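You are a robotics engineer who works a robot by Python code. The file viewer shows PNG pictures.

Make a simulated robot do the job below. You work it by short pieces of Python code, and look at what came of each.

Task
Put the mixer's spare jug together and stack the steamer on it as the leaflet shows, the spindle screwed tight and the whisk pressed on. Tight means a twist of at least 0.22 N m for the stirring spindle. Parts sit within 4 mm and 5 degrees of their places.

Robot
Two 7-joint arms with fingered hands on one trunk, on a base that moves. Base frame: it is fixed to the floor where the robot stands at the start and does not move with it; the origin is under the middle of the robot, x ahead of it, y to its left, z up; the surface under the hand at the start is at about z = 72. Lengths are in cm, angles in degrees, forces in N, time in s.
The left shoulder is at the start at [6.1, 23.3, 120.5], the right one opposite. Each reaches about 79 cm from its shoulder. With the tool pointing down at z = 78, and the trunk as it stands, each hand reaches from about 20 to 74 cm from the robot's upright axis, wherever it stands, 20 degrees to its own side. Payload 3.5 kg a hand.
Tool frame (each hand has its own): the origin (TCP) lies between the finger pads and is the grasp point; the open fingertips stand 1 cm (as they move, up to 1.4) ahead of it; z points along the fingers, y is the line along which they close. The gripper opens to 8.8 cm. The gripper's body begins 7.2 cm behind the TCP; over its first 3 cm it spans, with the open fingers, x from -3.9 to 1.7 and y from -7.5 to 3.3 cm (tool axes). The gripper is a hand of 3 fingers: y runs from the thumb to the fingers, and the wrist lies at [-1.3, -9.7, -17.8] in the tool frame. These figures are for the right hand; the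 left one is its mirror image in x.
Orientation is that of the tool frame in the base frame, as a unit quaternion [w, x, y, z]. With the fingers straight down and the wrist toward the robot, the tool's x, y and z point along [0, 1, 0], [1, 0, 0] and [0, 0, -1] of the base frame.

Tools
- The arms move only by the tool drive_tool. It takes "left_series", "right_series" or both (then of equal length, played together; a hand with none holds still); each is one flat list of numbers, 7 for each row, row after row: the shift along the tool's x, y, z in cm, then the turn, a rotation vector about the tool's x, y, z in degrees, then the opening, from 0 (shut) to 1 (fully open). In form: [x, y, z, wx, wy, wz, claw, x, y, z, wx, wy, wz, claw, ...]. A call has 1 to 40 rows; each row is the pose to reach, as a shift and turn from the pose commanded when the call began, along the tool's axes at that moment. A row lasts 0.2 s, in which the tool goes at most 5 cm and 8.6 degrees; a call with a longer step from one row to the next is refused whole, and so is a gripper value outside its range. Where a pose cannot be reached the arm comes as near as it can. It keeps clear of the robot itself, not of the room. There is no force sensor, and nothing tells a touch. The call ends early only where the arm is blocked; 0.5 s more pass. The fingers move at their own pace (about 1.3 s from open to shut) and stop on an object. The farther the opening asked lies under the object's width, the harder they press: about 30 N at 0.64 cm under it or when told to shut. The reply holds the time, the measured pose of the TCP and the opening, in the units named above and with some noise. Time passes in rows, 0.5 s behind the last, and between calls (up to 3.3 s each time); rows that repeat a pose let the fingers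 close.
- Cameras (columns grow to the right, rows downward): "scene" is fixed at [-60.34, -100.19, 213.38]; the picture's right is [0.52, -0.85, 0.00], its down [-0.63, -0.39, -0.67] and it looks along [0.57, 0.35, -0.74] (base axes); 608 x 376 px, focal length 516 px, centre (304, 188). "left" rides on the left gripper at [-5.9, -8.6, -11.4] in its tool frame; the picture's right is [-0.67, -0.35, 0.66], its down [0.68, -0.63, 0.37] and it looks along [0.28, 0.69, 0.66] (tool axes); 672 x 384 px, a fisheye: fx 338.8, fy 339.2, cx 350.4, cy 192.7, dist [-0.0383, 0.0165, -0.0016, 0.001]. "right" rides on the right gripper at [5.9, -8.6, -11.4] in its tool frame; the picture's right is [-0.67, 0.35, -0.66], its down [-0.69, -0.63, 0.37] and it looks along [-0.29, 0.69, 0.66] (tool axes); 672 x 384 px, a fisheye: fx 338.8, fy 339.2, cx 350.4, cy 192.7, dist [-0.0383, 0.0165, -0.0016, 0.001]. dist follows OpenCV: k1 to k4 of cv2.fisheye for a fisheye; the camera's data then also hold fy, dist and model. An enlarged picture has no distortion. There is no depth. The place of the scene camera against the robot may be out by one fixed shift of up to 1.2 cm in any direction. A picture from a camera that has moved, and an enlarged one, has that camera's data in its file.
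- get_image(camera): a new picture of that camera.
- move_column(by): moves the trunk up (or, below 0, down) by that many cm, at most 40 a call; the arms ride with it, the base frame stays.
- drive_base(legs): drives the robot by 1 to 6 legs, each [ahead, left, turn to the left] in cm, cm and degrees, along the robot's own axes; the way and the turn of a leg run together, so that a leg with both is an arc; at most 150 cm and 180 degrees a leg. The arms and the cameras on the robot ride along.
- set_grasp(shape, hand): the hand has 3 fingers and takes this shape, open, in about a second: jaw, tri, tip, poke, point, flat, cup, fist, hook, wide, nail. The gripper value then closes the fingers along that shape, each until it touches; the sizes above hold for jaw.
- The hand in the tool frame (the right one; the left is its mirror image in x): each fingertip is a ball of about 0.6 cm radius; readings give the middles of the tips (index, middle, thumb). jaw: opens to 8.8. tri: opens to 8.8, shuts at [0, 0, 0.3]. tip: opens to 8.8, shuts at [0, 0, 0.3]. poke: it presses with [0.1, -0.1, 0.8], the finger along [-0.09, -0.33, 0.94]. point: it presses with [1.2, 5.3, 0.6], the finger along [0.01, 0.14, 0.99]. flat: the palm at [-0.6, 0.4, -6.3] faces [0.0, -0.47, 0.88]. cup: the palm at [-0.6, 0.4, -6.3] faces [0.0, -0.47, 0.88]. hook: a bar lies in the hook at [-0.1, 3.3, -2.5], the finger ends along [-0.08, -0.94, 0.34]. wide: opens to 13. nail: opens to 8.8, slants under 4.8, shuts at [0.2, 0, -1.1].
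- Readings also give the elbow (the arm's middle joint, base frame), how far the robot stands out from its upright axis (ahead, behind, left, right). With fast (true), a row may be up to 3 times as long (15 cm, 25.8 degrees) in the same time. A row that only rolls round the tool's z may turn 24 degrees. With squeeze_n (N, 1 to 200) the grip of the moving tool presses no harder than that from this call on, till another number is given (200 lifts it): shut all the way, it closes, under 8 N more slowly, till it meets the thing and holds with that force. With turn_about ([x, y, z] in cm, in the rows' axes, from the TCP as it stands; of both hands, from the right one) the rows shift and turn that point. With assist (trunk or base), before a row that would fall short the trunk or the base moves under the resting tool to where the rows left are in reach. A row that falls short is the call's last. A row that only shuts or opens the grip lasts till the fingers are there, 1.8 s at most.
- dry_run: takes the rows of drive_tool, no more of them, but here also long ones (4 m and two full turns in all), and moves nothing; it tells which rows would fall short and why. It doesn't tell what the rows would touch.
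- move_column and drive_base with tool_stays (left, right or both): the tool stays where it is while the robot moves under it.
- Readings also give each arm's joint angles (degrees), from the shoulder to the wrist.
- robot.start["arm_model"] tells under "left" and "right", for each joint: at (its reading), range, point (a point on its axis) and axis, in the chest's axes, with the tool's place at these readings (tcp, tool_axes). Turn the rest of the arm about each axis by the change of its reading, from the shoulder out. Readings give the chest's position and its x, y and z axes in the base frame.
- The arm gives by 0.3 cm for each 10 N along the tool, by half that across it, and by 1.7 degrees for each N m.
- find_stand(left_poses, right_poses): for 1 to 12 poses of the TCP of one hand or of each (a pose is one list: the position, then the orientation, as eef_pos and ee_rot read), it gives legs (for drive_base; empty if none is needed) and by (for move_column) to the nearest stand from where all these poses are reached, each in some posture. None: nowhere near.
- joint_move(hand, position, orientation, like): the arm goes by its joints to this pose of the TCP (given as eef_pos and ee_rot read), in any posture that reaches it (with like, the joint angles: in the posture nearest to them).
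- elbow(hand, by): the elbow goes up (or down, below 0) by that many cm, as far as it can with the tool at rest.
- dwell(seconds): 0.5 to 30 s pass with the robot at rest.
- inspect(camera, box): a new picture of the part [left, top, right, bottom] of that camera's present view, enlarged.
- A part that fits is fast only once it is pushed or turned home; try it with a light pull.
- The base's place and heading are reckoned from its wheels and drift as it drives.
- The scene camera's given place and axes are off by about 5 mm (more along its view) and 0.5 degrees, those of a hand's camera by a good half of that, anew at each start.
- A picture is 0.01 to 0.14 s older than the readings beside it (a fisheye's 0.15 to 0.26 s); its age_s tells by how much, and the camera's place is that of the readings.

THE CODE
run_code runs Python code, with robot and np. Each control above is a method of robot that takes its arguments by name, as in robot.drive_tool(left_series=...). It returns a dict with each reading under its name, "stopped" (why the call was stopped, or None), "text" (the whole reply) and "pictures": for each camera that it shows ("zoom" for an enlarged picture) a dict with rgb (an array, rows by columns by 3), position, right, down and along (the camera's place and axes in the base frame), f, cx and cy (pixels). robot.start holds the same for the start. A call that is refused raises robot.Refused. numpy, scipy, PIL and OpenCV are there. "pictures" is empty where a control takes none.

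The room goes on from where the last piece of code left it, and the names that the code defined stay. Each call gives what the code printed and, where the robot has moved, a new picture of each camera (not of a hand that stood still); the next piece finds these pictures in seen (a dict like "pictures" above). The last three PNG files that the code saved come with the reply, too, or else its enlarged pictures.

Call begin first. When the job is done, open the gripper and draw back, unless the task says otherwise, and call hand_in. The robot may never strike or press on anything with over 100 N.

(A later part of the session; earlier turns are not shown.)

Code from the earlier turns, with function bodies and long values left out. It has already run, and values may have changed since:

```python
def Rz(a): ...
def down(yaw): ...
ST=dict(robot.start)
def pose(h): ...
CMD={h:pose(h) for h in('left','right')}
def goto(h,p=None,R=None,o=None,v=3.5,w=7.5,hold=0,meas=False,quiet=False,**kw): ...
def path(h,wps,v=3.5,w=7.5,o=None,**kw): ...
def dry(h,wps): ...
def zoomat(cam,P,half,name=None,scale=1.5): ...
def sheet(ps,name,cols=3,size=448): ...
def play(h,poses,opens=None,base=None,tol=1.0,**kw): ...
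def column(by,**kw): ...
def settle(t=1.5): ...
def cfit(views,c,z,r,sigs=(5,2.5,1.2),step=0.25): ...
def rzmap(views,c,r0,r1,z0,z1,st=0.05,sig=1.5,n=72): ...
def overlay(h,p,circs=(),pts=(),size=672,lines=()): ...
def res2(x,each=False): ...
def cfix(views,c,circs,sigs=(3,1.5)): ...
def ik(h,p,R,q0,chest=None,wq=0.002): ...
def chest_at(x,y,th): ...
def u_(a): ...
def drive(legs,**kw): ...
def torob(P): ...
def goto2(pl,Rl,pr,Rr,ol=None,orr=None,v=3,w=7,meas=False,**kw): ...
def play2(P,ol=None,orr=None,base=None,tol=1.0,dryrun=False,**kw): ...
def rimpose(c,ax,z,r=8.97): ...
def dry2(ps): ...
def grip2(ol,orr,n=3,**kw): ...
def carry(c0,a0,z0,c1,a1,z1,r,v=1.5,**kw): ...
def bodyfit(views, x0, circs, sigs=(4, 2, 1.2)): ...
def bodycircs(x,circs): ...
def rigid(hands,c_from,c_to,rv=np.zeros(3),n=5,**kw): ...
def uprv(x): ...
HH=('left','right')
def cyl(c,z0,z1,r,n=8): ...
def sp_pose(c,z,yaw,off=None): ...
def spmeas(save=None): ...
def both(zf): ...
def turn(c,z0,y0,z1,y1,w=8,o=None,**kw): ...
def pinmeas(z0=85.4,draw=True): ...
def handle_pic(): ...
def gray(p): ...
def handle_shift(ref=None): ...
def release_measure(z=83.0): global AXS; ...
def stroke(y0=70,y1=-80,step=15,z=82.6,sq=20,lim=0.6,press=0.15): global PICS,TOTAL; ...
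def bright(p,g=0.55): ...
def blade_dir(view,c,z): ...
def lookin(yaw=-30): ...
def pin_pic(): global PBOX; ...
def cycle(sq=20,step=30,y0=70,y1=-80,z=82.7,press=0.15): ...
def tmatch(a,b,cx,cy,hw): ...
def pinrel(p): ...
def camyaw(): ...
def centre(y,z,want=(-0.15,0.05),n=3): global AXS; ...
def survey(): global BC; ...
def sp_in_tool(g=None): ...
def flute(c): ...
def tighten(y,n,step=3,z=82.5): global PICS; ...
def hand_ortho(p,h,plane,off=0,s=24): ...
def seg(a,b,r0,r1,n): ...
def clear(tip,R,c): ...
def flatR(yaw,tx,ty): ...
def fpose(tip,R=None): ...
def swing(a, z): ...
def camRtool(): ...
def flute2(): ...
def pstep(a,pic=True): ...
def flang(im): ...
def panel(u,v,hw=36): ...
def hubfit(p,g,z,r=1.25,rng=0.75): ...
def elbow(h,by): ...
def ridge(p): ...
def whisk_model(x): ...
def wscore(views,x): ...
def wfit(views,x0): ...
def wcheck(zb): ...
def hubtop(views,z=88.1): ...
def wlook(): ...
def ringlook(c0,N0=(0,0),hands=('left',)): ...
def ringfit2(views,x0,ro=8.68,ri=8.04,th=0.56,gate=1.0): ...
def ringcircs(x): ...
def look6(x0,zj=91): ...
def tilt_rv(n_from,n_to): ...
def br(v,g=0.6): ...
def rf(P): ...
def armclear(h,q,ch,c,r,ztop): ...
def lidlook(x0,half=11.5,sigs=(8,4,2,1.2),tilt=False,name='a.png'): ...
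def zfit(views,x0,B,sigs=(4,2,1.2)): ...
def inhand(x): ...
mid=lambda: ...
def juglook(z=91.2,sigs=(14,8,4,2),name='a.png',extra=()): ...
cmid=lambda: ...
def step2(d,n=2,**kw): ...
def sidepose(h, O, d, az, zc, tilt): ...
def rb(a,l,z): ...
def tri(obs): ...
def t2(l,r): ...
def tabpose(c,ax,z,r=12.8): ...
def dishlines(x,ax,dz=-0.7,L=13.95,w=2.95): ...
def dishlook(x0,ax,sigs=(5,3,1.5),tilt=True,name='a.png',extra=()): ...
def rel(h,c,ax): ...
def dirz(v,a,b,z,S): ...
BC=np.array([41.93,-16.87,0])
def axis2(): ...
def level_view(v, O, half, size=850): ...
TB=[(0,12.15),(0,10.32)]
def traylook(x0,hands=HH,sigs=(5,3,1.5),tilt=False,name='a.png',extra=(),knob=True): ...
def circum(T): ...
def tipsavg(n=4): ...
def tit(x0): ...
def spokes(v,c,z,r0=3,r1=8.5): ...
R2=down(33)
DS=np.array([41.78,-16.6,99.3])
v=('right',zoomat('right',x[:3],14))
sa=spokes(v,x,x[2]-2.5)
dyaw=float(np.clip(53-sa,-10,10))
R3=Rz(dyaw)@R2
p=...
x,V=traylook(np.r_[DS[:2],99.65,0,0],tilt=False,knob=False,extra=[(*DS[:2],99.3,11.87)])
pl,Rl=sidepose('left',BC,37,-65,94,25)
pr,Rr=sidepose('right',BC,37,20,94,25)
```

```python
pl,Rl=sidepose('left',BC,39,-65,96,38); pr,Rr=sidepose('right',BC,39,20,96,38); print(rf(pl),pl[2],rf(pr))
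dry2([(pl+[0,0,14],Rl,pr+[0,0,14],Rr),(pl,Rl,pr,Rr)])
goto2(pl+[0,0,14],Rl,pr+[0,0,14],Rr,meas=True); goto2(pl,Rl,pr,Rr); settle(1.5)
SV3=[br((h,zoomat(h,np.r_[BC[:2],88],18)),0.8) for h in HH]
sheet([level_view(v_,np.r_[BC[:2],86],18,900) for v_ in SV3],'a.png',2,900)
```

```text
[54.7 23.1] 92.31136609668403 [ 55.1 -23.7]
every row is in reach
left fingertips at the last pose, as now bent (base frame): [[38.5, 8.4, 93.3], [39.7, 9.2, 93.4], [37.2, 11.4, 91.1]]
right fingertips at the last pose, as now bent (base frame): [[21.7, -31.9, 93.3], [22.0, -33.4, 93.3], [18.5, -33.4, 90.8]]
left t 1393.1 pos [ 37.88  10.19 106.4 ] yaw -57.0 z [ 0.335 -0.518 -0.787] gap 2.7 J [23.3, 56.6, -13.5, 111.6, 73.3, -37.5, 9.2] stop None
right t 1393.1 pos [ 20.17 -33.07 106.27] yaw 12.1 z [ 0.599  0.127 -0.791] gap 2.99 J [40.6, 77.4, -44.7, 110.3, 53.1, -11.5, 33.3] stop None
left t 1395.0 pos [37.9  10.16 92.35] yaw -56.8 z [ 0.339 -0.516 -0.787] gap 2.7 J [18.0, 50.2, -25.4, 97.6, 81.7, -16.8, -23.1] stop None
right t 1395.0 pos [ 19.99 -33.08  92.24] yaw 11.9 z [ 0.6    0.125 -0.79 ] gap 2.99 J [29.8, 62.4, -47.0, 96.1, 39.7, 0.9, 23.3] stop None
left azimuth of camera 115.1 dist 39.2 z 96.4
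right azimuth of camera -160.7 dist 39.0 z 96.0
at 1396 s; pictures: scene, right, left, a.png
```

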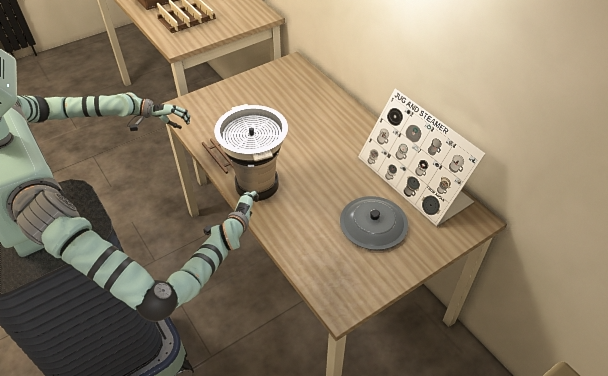

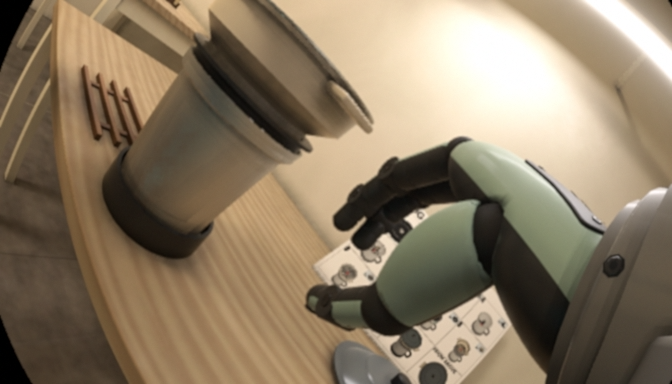

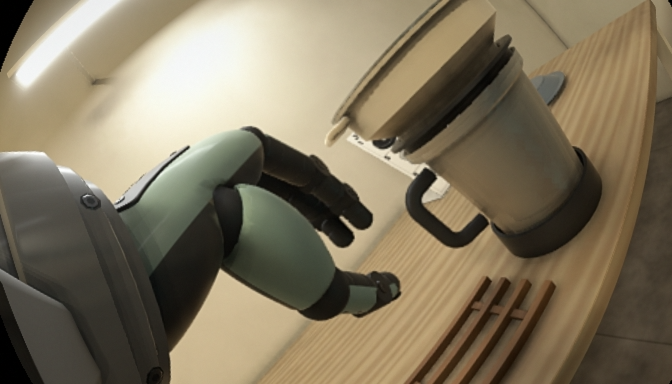

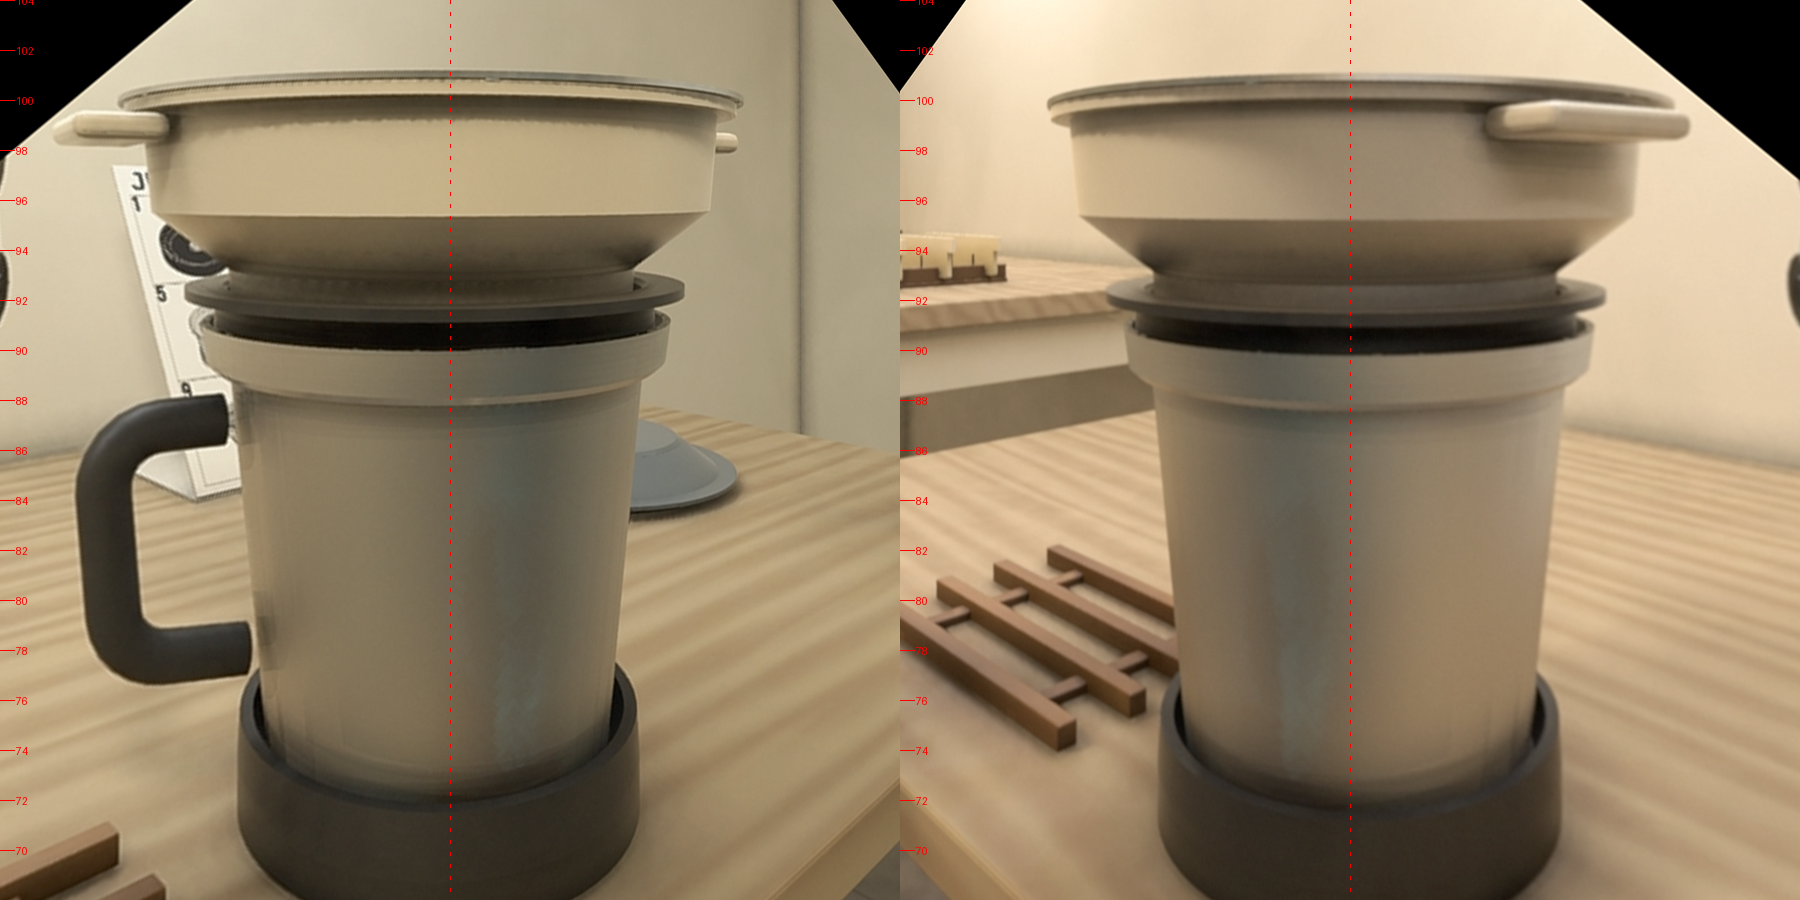

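```python
goto2(pl+[0,0,16],Rl,pr+[0,0,16],Rr)
goto2(rb(50,40,118),-80,rb(46,-18,118),5)
drive([[0,-14,0],[31.5,0,0]])
column(-10)
x0,y0,t0=ST['robot x, y, heading']; print(rf(BC))
R3=down(36)
goto('right',np.r_[DS[:2],108],R3); goto('right',np.r_[DS[:2],103.6],R3,v=2); settle(1.5)
x,V=traylook(np.r_[DS[:2],99.65,0,0],sigs=(16,8,4,2,1.2),tilt=False,knob=False)
print('spokes',spokes(V[1],x,x[2]-2.5))
```

```text
left t 1398.5 pos [ 37.84  10.08 108.48] yaw -57.0 z [ 0.338 -0.513 -0.789] gap 2.7 J [25.3, 58.3, -13.2, 112.4, 73.9, -39.2, 12.3] stop None
right t 1398.5 pos [ 20.07 -33.16 108.2 ] yaw 11.9 z [ 0.6    0.127 -0.79 ] gap 2.99 J [43.8, 79.9, -46.2, 111.4, 55.5, -12.0, 34.3] stop None
left t 1401.4 pos [ 40.29  27.59 118.11] yaw -79.9 z [ 0.002 -0.002 -1.   ] gap 2.7 J [58.3, 80.3, -26.0, 78.1, 144.7, -105.6, -8.5] stop None
right t 1401.4 pos [ 13.73 -24.36 117.95] yaw 5.1 z [ 0.003 -0.003 -1.   ] gap 3.0 J [86.4, 78.9, -58.0, 120.0, 109.8, -80.7, 60.6] stop None
robot [2.41, -14.53, -23.1] L [63.65, 2.72, 118.06] R [37.15, -49.02, 117.83] [53.8, 26.4, 57.1, 53.8]
chest [4.68, -15.54, 112.1] [0.9047, -0.3887, -0.1747] L [63.56, 2.66, 108.31] R [36.92, -48.97, 108.1]
[37.3 13.4]
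right t 1410.4 pos [ 41.92 -16.68 108.03] yaw 35.8 z [ 0.003  0.001 -1.   ] gap 3.0 J [110.6, 29.3, -61.8, 108.5, 104.3, -86.2, 73.9] stop None
right t 1411.6 pos [ 41.94 -16.66 103.52] yaw 35.7 z [ 0.001 -0.003 -1.   ] gap 3.0 J [104.8, 27.8, -64.2, 111.6, 96.7, -85.1, 75.6] stop None
tray [ 42.405 -16.451  99.616   0.      0.   ] [array([ 42.424, -16.468,  99.61 ]), array([ 42.154, -16.316,  99.691])]
spokes 56.5
at 1413 s; pictures: scene, right, left, a.png
```

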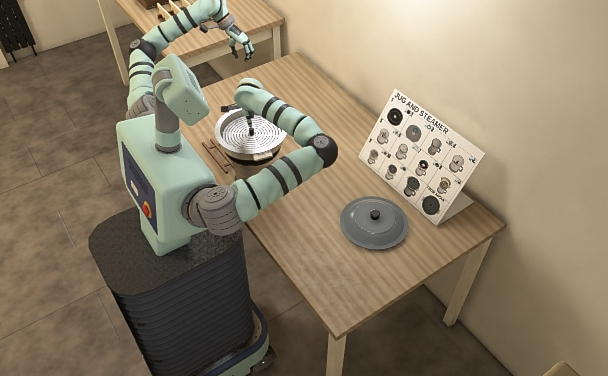

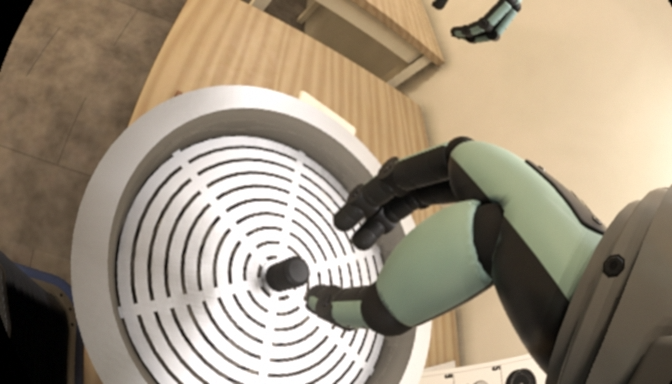

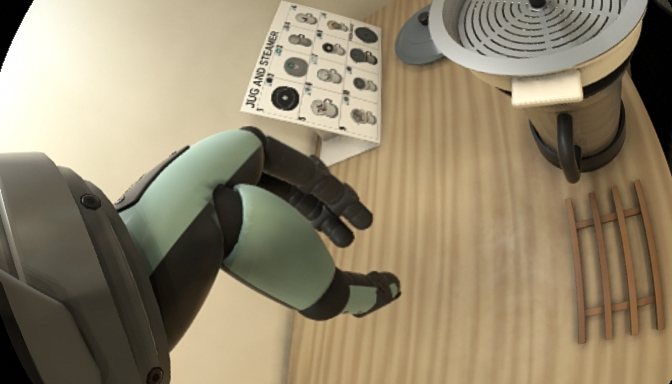

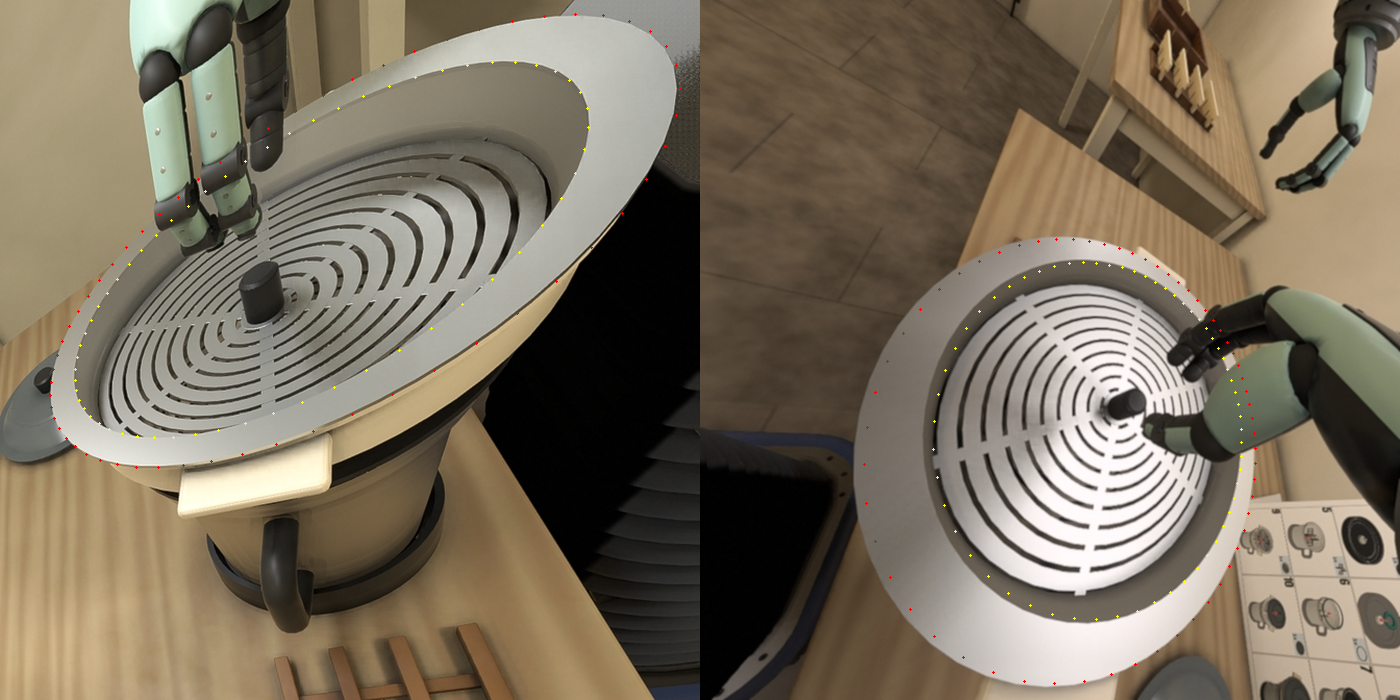

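```python
T0=np.array([42.15,-16.32,99.68]); tgt=T0[:2]+[-0.05,0.14]
pg=np.r_[T0[:2],98.4]+R3@[-0.05,-0.1,0]
goto('right',pg+[0,0,2],R3,v=1.5); goto('right',pg,R3,v=0.8); settle(1.0)
x=tit(np.r_[T0,0,0]); pt,Rt=pose('right'); e=Rt.T@(x[:3]-pt); tgt=x[:2]+[-0.05,0.14]
if abs(e[0]-0.05)>0.12 or abs(e[1]-0.15)>0.15:
    pg=pg+R3@[e[0]-0.05,e[1]-0.15,0]; goto('right',pg,R3,v=0.8); settle(0.6)
play('right',[CMD['right']]*2,[0.15]*2,squeeze_n=200); play('right',[CMD['right']]*2,[0.09]*2); tipsavg(2)
goto('right',pg+[0,0,0.5],R3,v=0.4); settle(0.6)
Rc=R3
for i in range(2):
    x=tit(np.r_[T0+[0,0,0.5],0,0]); sa=spokes(('right',zoomat('right',x[:3],14)),x,x[2]-2.5); print('spokes',sa,x[:2]-tgt)
    if abs(sa-53)<1.1 and np.linalg.norm(x[:2]-tgt)<0.12: break
    Rc=Rz(np.clip(53-sa,-8,8))@Rc; goto('right',CMD['right'][0]+np.r_[np.clip(tgt-x[:2],-0.2,0.2),0],Rc,v=0.5,w=1.5); settle(0.8)
goto('right',CMD['right'][0]+[0,0,-0.65],Rc,v=0.4); settle(0.5)
play('right',[CMD['right']]*2,[0.34]*2); settle(0.5)
goto('right',np.r_[DS[:2],103.6],R3,v=1.5); settle(1.5)
x,V=traylook(np.r_[T0,0,0],tilt=False,knob=False); print('spokes',spokes(V[1],x,x[2]-2.5))
```

```text
right t 1414.6 pos [ 42.17 -16.54 100.39] yaw 35.8 z [ 0.003  0.001 -1.   ] gap 3.0 J [101.2, 26.3, -66.8, 111.9, 91.0, -83.4, 75.7] stop None
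right t 1415.8 pos [ 42.13 -16.53  98.36] yaw 35.7 z [ 0.003  0.001 -1.   ] gap 3.0 J [98.9, 25.6, -68.3, 112.2, 87.6, -82.4, 75.8] stop None
tray [ 42.175 -16.399  99.479  -0.014  -0.004] in tool [ 0.095  0.127 -1.099]
1421 [ 0.77  1.22  0.27 -0.86  0.98  0.3   0.08 -1.02  0.18] (array([0.08, 0.21]), 1.23) 1.22
right t 1421.5 pos [ 42.2  -16.49  98.73] yaw 35.7 z [ 0.004 -0.002 -1.   ] gap 1.16 J [99.5, 25.8, -68.0, 112.2, 88.4, -82.6, 75.8] stop None
tray [ 42.246 -16.246  99.968   0.035  -0.019] in tool [ 0.159  0.176 -1.248]
spokes 57.5 [0.121 0.014]
right t 1423.5 pos [ 42.02 -16.59  98.84] yaw 31.6 z [ 0.001 -0.003 -1.   ] gap 1.13 J [101.0, 25.7, -69.1, 112.9, 88.0, -84.5, 82.2] stop None
tray [ 42.164 -16.26  100.05    0.03   -0.015] in tool [ 0.191  0.299 -1.21 ]
spokes 54.5 [ 0.04  -0.001]
right t 1424.8 pos [ 41.94 -16.49  98.68] yaw 30.1 z [-0.001 -0.002 -1.   ] gap 1.14 J [101.5, 25.5, -69.6, 113.1, 87.8, -85.3, 84.7] stop None
right t 1426.4 pos [ 41.99 -16.47  98.34] yaw 30.1 z [ 0.001 -0.003 -1.   ] gap 1.21 J [101.0, 25.2, -70.0, 113.1, 86.9, -85.1, 84.7] stop None
right t 1430.3 pos [ 42.08 -16.78 103.42] yaw 36.0 z [ 0.  0. -1.] gap 3.13 J [105.0, 28.1, -64.6, 111.3, 96.8, -84.3, 74.8] stop None
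tray [ 42.257 -16.361  99.611   0.      0.   ] [array([ 42.232, -16.455,  99.605]), array([ 42.058, -16.233,  99.54 ])]
spokes 52.5
at 1432 s; pictures: scene, a.png
```

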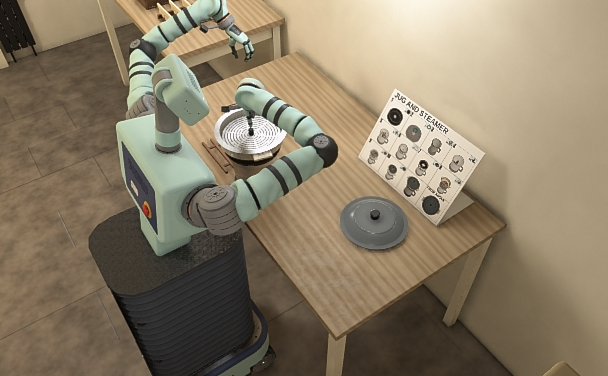

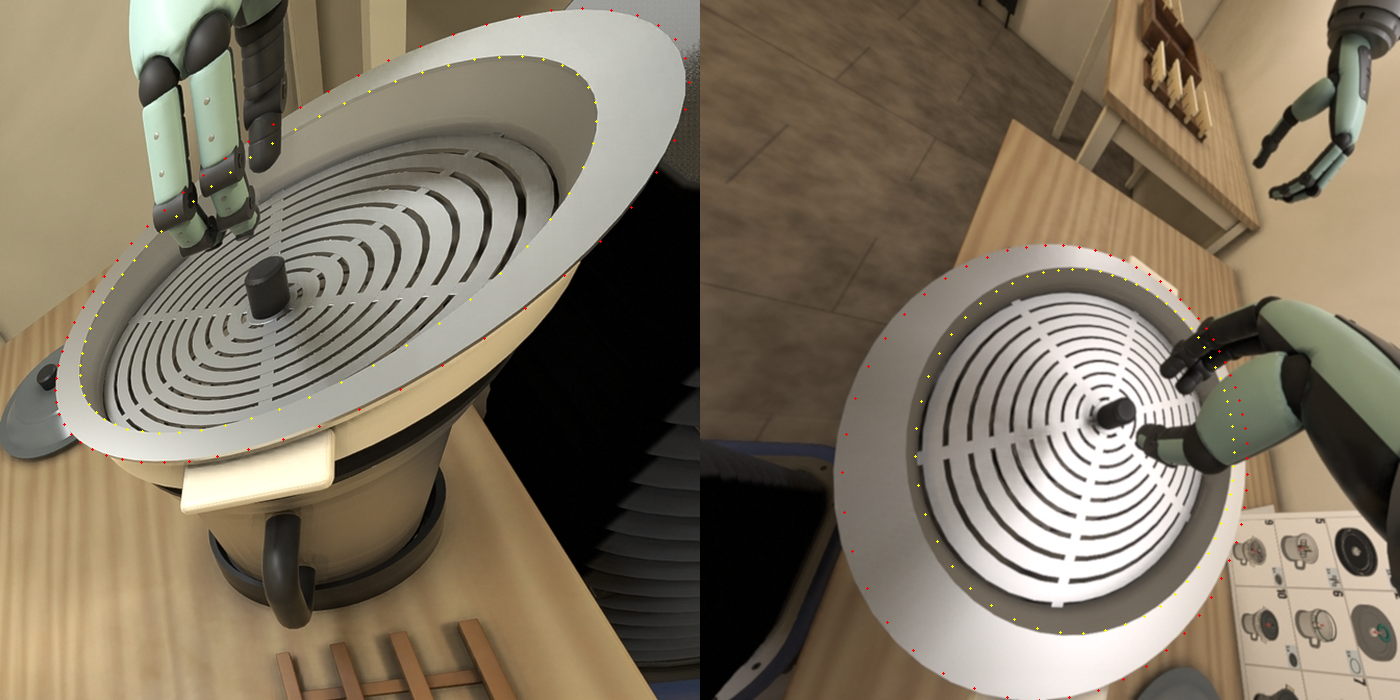

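```python
TS=np.array([42.06,-16.23,99.6])
CV=np.array([47.8,-61.7,72.95]); R=down(0)
goto('right',np.r_[DS[:2],107],R3,v=2)
dry('right',[(np.r_[CV[:2],107],R),(np.r_[CV[:2],76.8],R)])
goto('right',np.r_[CV[:2],107],R,o=0.62); goto('right',np.r_[CV[:2],92],R); settle(1.2)
C1=br(('right',zoomat('right',CV+[0,0,2],14)),0.7)
goto('right',np.r_[CV[:2],83],R,v=2.5); settle(1.2)
C2=br(('right',zoomat('right',CV+[0,0,2],14)),0.7); C3=br(('right',zoomat('right',CV+[0,0,4],3.5)),0.6)
sheet([overlay(*v_,[(*CV,11.75),(*CV[:2],77.9,1.8)],size=620) for v_ in(C1,C2,C3)],'a.png',3,620)
```

```text
right t 1432.5 pos [ 41.97 -16.74 106.85] yaw 35.9 z [ 0.  0. -1.] gap 3.13 J [108.8, 28.7, -61.7, 109.4, 102.7, -86.8, 74.3] stop None
every row is in reach
right fingertips at the last pose, as now bent (base frame): [[49.9, -61.1, 76.3], [49.9, -62.6, 76.3], [45.8, -61.8, 76.4]]
right t 1436.5 pos [ 47.78 -61.88 106.75] yaw -0.3 z [ 0.     0.008 -1.   ] gap 5.24 J [86.0, 72.3, -51.9, 90.5, 110.4, -83.8, 40.7] stop None
right t 1438.4 pos [ 47.8  -61.81  91.89] yaw -0.3 z [ 0.     0.008 -1.   ] gap 5.24 J [68.7, 68.8, -53.8, 94.7, 91.2, -65.4, 38.0] stop None
right t 1441.2 pos [ 47.82 -61.6   82.61] yaw -0.3 z [ 0.     0.008 -1.   ] gap 5.24 J [60.4, 63.0, -55.5, 90.3, 80.0, -55.5, 35.0] stop None
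at 1442 s; pictures: scene, right, a.png
```

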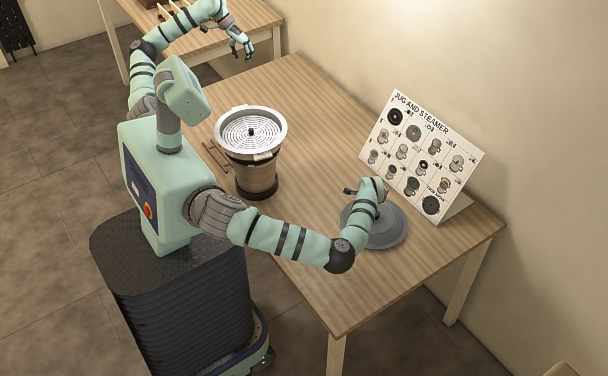

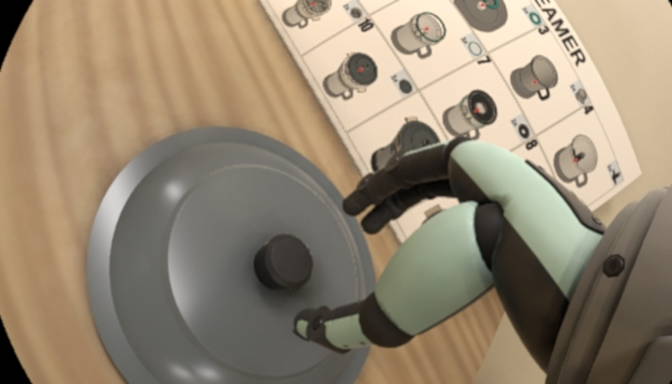

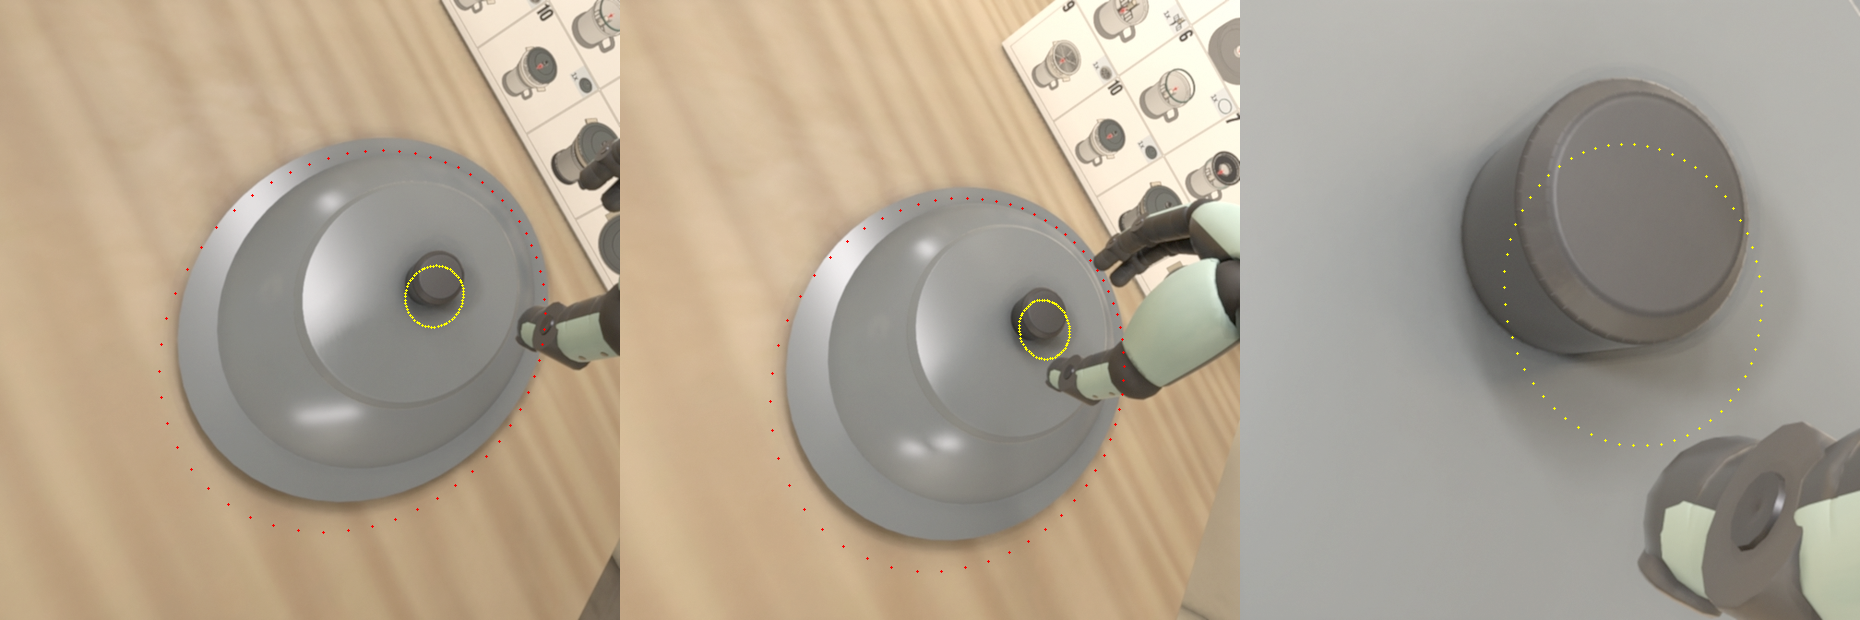

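```python
cc=cfix([C1,C2],[48.5,-61.2],[(73.0,11.75)],sigs=(10,5,2.5,1.2)); print(cc,[zfit([v_],np.r_[cc,73.0],[(0,11.75)]) for v_ in(C1,C2)])
print(cfit([C1,C2],cc,73.0,11.75,sigs=(3,2,1.2)))
M,rs,zs=rzmap([C1,C2],cc,5,12.5,71.5,77,st=0.06)
M,rs,zs=rzmap([C1,C2,C3],cc,0.8,2.5,74.5,79,st=0.03)
sheet([overlay(*v_,[(*cc,73.0,11.75),(*cc,77.9,1.25),(*cc,77.6,1.5),(*cc,75.6,1.5)],size=620) for v_ in(C1,C2,C3)],'a.png',3,620)
```

```text
[ 48.878 -61.263] [array([ 49.005, -61.311,  73.016]), array([ 48.874, -61.259,  72.987])]
(array([ 48.892, -61.274,  72.979,  11.767]), 0.24862491354796185)
[(11.72, 73.04, 0.232), (10.22, 73.16, 0.184), (6.92, 75.62, 0.164), (6.92, 76.34, 0.152), (10.16, 73.76, 0.151), (10.28, 72.32, 0.145), (11.96, 71.54, 0.145), (10.16, 74.3, 0.142), (10.16, 75.26, 0.136), (11.66, 76.46, 0.125), (7.22, 75.08, 0.122), (7.28, 75.44, 0.119), (10.28, 77.0, 0.116), (8.96, 75.62, 0.113)]
[(1.7, 77.44, 0.273), (1.4, 77.83, 0.246), (1.88, 77.17, 0.237), (2.06, 76.84, 0.22), (1.52, 75.64, 0.215), (1.07, 74.59, 0.173), (1.13, 75.49, 0.112)]
at 1442 s; pictures: a.png
```

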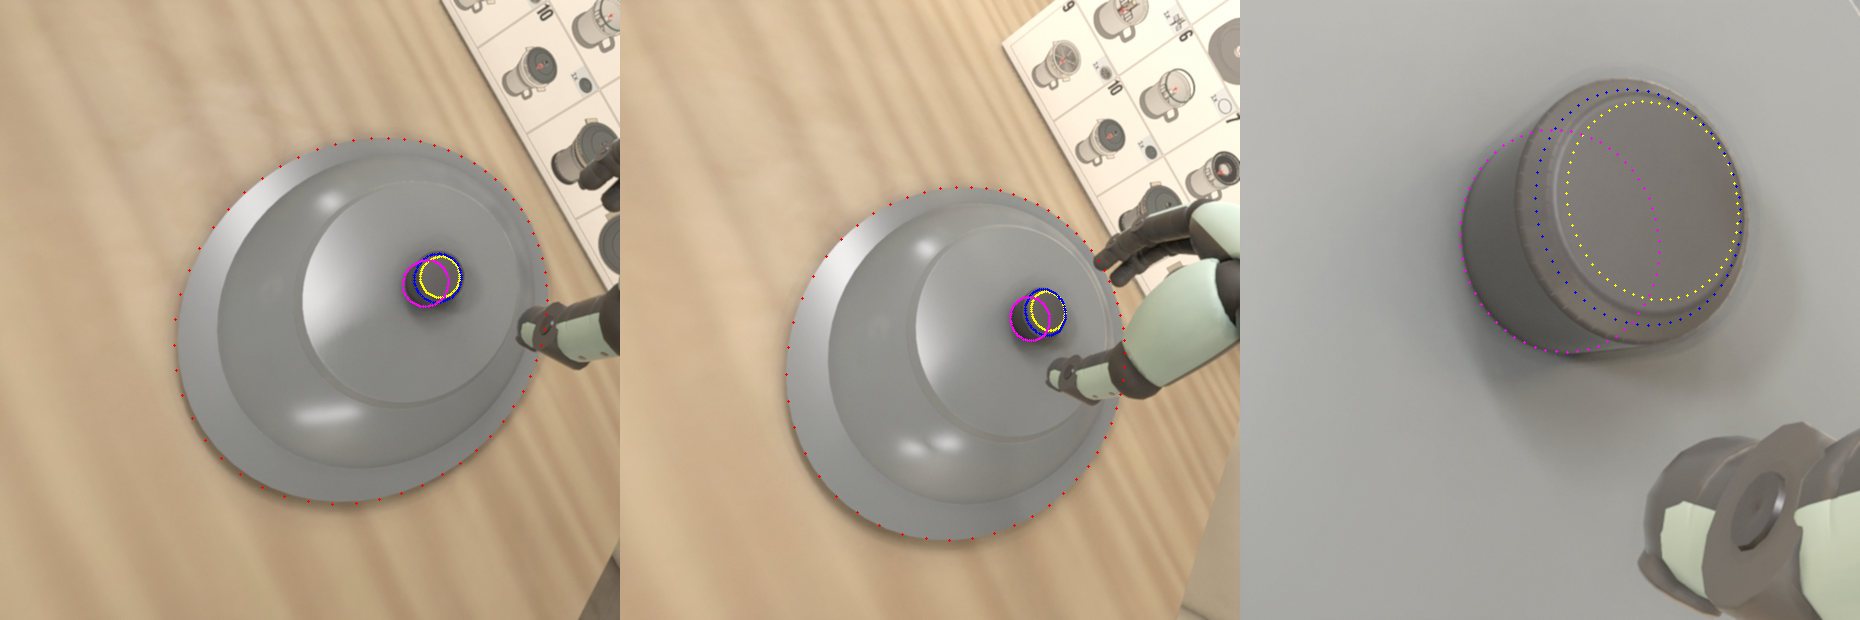

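```python
CV=np.array([48.88,-61.26,73.0])
CB=[(0,11.75),(0.15,10.22),(4.45,1.7),(4.84,1.4)]
def cit(x0,name='a.png',hands=('right',),tilt=True,sigs=(4,2,1.2)):
    V=[br((h,zoomat(h,x0[:3]+[0,0,1.5],14)),0.7) for h in hands]
    x=bodyfit(V,x0,CB,sigs=sigs)[0] if tilt else np.r_[zfit(V,x0,CB,sigs),0,0]
    pt,Rt=pose('right'); n=np.r_[x[3:],1]; e=Rt.T@(x[:3]+3.5*n-pt); print('cover',x,'knob in tool',e)
    sheet([overlay(*v_,bodycircs(x,CB),size=750) for v_ in V],name,len(V),750); return x,e
pg=np.r_[CV[:2],76.8]+R@[-0.05,-0.1,0]
goto('right',pg+[0,0,3],R,v=1.5,o=0.55); goto('right',pg,R,v=0.8); settle(1.0)
x,e=cit(np.r_[CV,0,0],tilt=False)
if abs(e[0]-0.05)>0.1 or abs(e[1]-0.12)>0.15:
    pg=pg+R@[e[0]-0.05,e[1]-0.12,0]; goto('right',pg,R,v=0.8); settle(0.6)
play('right',[CMD['right']]*2,[0.35]*2,squeeze_n=200); tipsavg(2); play('right',[CMD['right']]*2,[0.28]*2); tipsavg(2)
goto('right',pg+[0,0,0.9],R,v=0.4); settle(0.6)
x,e=cit(np.r_[CV+[0,0,0.9],0,0])
if x[2]>73.5:
  for i in range(4):
    path('right',[(pg+[-1.0,0.5,1.2],R),(pg+[0,0,0.9],R)],v=1.0); settle(4); tipsavg(3); x,e=cit(x)
    if abs(e[0])>0.55 or x[2]<73.4: break
```

```text
right t 1443.8 pos [ 48.91 -61.28  79.53] yaw -0.2 z [-0.003  0.008 -1.   ] gap 4.68 J [59.1, 58.6, -56.4, 85.5, 76.6, -52.7, 33.2] stop None
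right t 1445.2 pos [ 48.88 -61.4   76.56] yaw -0.3 z [ 0.     0.008 -1.   ] gap 4.68 J [57.1, 56.1, -56.8, 82.0, 74.1, -49.3, 30.9] stop None
cover [ 48.923 -61.207  73.057   0.      0.   ] knob in tool [0.112 0.162 0.154]
1449 [ 0.73  2.12  0.27 -0.64  2.15  0.32 -0.06 -2.07  0.16] (array([0.  , 0.09]), 2.16) 3.11
1451 [ 0.75  2.06  0.35 -0.74  1.95  0.3  -0.05 -1.84  0.26] (array([0.14, 0.15]), 2.0) 2.72
right t 1452.3 pos [ 49.07 -61.32  77.48] yaw -0.2 z [ 0.     0.006 -1.   ] gap 2.54 J [57.6, 56.8, -56.6, 83.2, 74.7, -50.5, 31.8] stop None
cover [ 49.104 -61.135  73.841  -0.001   0.016] knob in tool [0.242 0.041 0.121]
right t 1454.3 pos [ 48.88 -61.26  77.39] yaw -0.2 z [ 0.003 -0.    -1.   ] gap 2.52 J [57.5, 56.7, -56.6, 83.4, 73.9, -50.5, 32.1] stop None
1460 [ 0.77  1.97  0.27 -0.73  1.9   0.32  0.07 -1.83  0.15] (array([0.1 , 0.13]), 1.96) 2.57
cover [ 49.    -61.094  73.749   0.015   0.03 ] knob in tool [0.342 0.191 0.202]
right t 1461.0 pos [ 49.01 -61.39  77.47] yaw -0.2 z [ 0.  0. -1.] gap 2.57 J [57.6, 56.6, -56.5, 83.2, 74.2, -50.6, 31.9] stop None
1466 [ 0.77  1.97  0.27 -0.73  1.9   0.32  0.07 -1.83  0.15] (array([0.1 , 0.13]), 1.96) 2.57
cover [ 48.651 -60.762  75.33   -0.213   0.215] knob in tool [ 1.368 -1.065 -1.343]
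at 1466 s; pictures: scene, right, a.png
```

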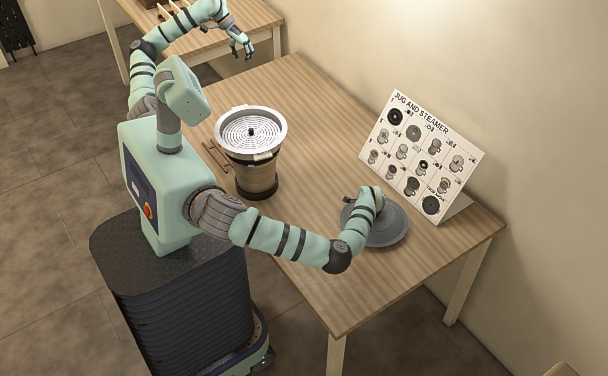

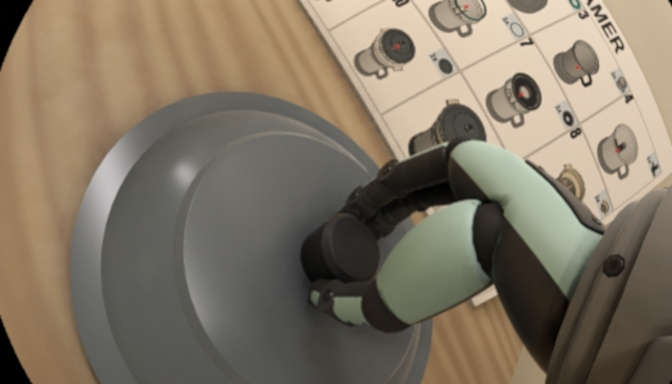

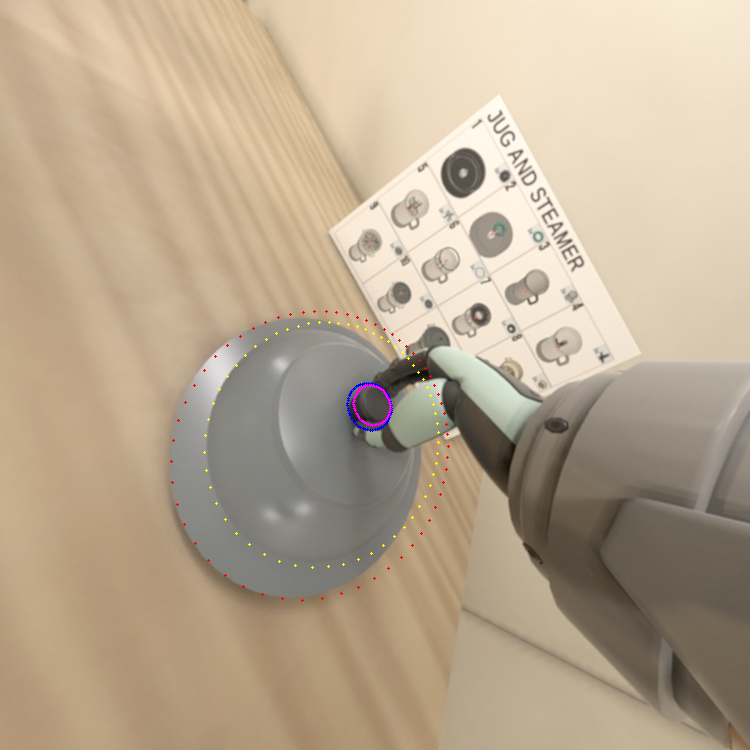

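```python
CB=[(0,11.75),(0.15,10.22),(2.62,6.92),(4.45,1.7)]
x,e=cit(np.r_[49.0,-61.1,73.8,0,0],sigs=(2.5,1.5,1))
goto('right',pg+[0,0,-0.05],R,v=0.4); play('right',[CMD['right']]*2,[0.42]*2); settle(0.5)
x,e=cit(np.r_[x[:2],73.0,0,0],tilt=False)
pg=pose('right')[0]; pg=CMD['right'][0]+R@[e[0]-0.05,e[1]-0.12,0]+[0,0,0.1]; goto('right',pg,R,v=0.8); settle(0.6)
play('right',[CMD['right']]*2,[0.33]*2,squeeze_n=200); play('right',[CMD['right']]*2,[0.255]*2); tipsavg(2)
goto('right',pg+[0,0,0.9],R,v=0.4); settle(0.6)
x,e=cit(np.r_[x[:2],73.9,0,0],sigs=(2.5,1.5,1))
for i in range(4):
    path('right',[(pg+[-1.0,0.5,1.2],R),(pg+[0,0,0.9],R)],v=1.0); settle(4); tipsavg(3); x,e=cit(np.r_[x[:2],73.9,0,0],sigs=(2.5,1.5,1))
    if abs(circum(np.array(ST['right_fingertips']))[0][0])>0.5: break
```

```text
cover [ 49.141 -61.022  73.858   0.018   0.041] knob in tool [0.502 0.232 0.132]
right t 1467.7 pos [ 48.87 -61.4   76.76] yaw -0.2 z [ 0.003 -0.    -1.   ] gap 2.57 J [56.9, 56.1, -56.6, 82.4, 73.4, -49.5, 31.3] stop None
cover [ 48.945 -61.069  73.109   0.      0.   ] knob in tool [0.311 0.084 0.141]
right t 1470.4 pos [ 48.79 -61.15  76.59] yaw -0.2 z [ 0.003 -0.    -1.   ] gap 3.73 J [56.9, 56.0, -56.6, 82.6, 73.1, -49.6, 31.7] stop None
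1474 [ 0.8   2.    0.35 -0.82  1.88  0.3   0.12 -1.8   0.18] (array([0.12, 0.16]), 1.96) 2.53
right t 1475.6 pos [ 48.9  -61.21  77.53] yaw -0.2 z [ 0.003 -0.    -1.   ] gap 2.53 J [57.4, 56.7, -56.4, 83.9, 73.6, -50.9, 32.8] stop None
cover [ 49.059 -60.97   73.849   0.001  -0.001] knob in tool [0.248 0.161 0.171]
right t 1477.5 pos [ 48.87 -61.24  77.57] yaw -0.2 z [ 0.  0. -1.] gap 2.56 J [57.4, 56.7, -56.3, 83.9, 73.7, -51.0, 32.7] stop None
1483 [ 0.75  1.98  0.29 -0.82  1.88  0.3  -0.03 -1.82  0.24] (array([0.08, 0.14]), 1.96) 2.56
cover [ 49.012 -61.017  73.873   0.001   0.001] knob in tool [0.238 0.156 0.177]
right t 1484.2 pos [ 48.85 -61.1   77.56] yaw -0.2 z [ 0.  0. -1.] gap 2.56 J [57.3, 56.8, -56.2, 84.1, 73.7, -51.0, 32.8] stop None
1490 [ 0.62  2.05  0.26 -0.69  1.9   0.26 -0.03 -1.82  0.24] (array([0.18, 0.14]), 1.97) 2.55
cover [ 48.826 -61.054  73.962   0.009   0.017] knob in tool [0.106 0.007 0.088]
right t 1491.0 pos [ 48.8  -61.16  77.51] yaw -0.2 z [ 0.  0. -1.] gap 2.55 J [57.2, 56.7, -56.1, 84.0, 73.6, -51.0, 32.7] stop None
1496 [ 0.76  1.96  0.29 -0.69  1.9   0.26  0.17 -1.78  0.21] (array([0.11, 0.15]), 1.93) 2.52
cover [ 48.874 -61.02   73.865   0.004   0.008] knob in tool [0.188 0.087 0.135]
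right t 1497.7 pos [ 48.72 -61.08  77.45] yaw -0.2 z [ 0.  0. -1.] gap 2.52 J [57.1, 56.6, -56.1, 83.8, 73.7, -51.0, 32.5] stop None
1503 [ 0.75  1.98  0.3  -0.69  1.9   0.26  0.05 -1.8   0.17] (array([0.13, 0.14]), 1.94) 2.53
cover [ 48.947 -60.996  73.82    0.017   0.033] knob in tool [0.22  0.286 0.13 ]
at 1503 s; pictures: scene, a.png
```

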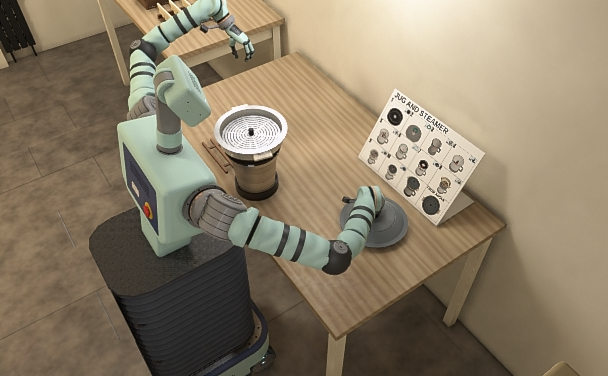

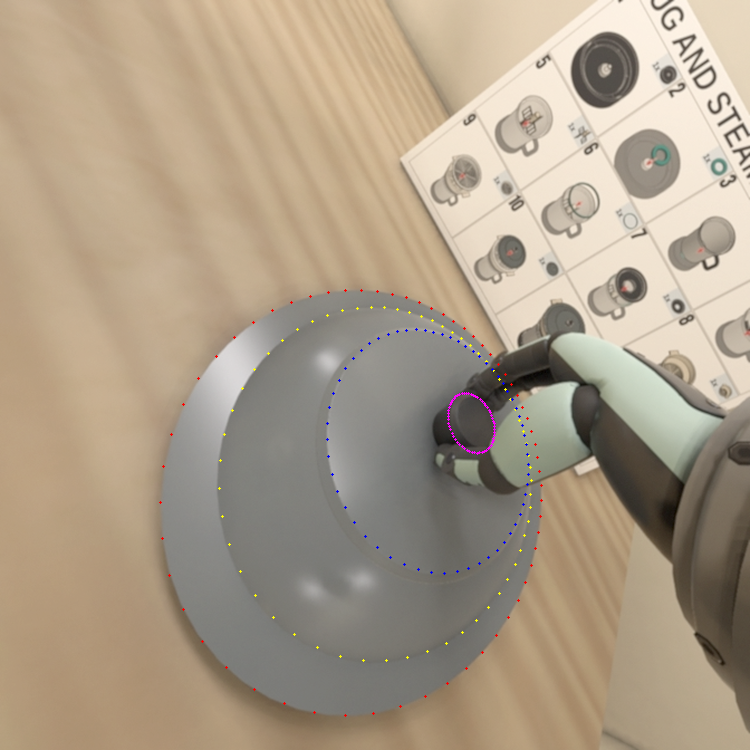

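```python
R2=down(30); e=np.array([0.19,0.15,0.14]); pt=CMD['right'][0]
pa=np.r_[TS[:2],107.3]-R2@[e[0],e[1],0]
path('right',[(np.r_[pt[:2],107.3],R),(pa,R2)],v=2.8,w=4); settle(1.0)
pt,Rt=pose('right'); x,e=cit(np.r_[(pt+Rt@e)[:2],pt[2]-3.63,0,0],sigs=(2.5,1.5,1),name='b.png')
vl=br(('left',zoomat('left',np.r_[TS[:2],101],14)),0.7)
xl=zfit([vl],x,CB,sigs=(5,2.5,1.2)); tl=zfit([vl],[42.23,-16.45,99.6],TB,sigs=(2,1.2)); print('left cam: cover',xl,'tray',tl,'diff',xl-tl,' right cam diff',x[:3]-TS)
sheet([overlay(*vl,bodycircs(np.r_[xl,0,0],CB)+[(*tl,12.15),(*tl,10.32)],size=900)],'a.png',1,900)
```

```text
right t 1510.1 pos [ 42.18 -16.51 107.04] yaw 30.1 z [-0.002 -0.003 -1.   ] gap 2.53 J [111.4, 28.2, -63.8, 108.9, 102.2, -88.2, 81.9] stop None
cover [ 42.308 -16.208 103.48    0.004   0.015] knob in tool [0.235 0.279 0.06 ]
left cam: cover [ 42.293 -16.824 102.936] tray [ 42.185 -16.583  99.572] diff [ 0.107 -0.24   3.364]  right cam diff [0.248 0.022 3.88 ]
at 1511 s; pictures: scene, right, b.png, a.png
```

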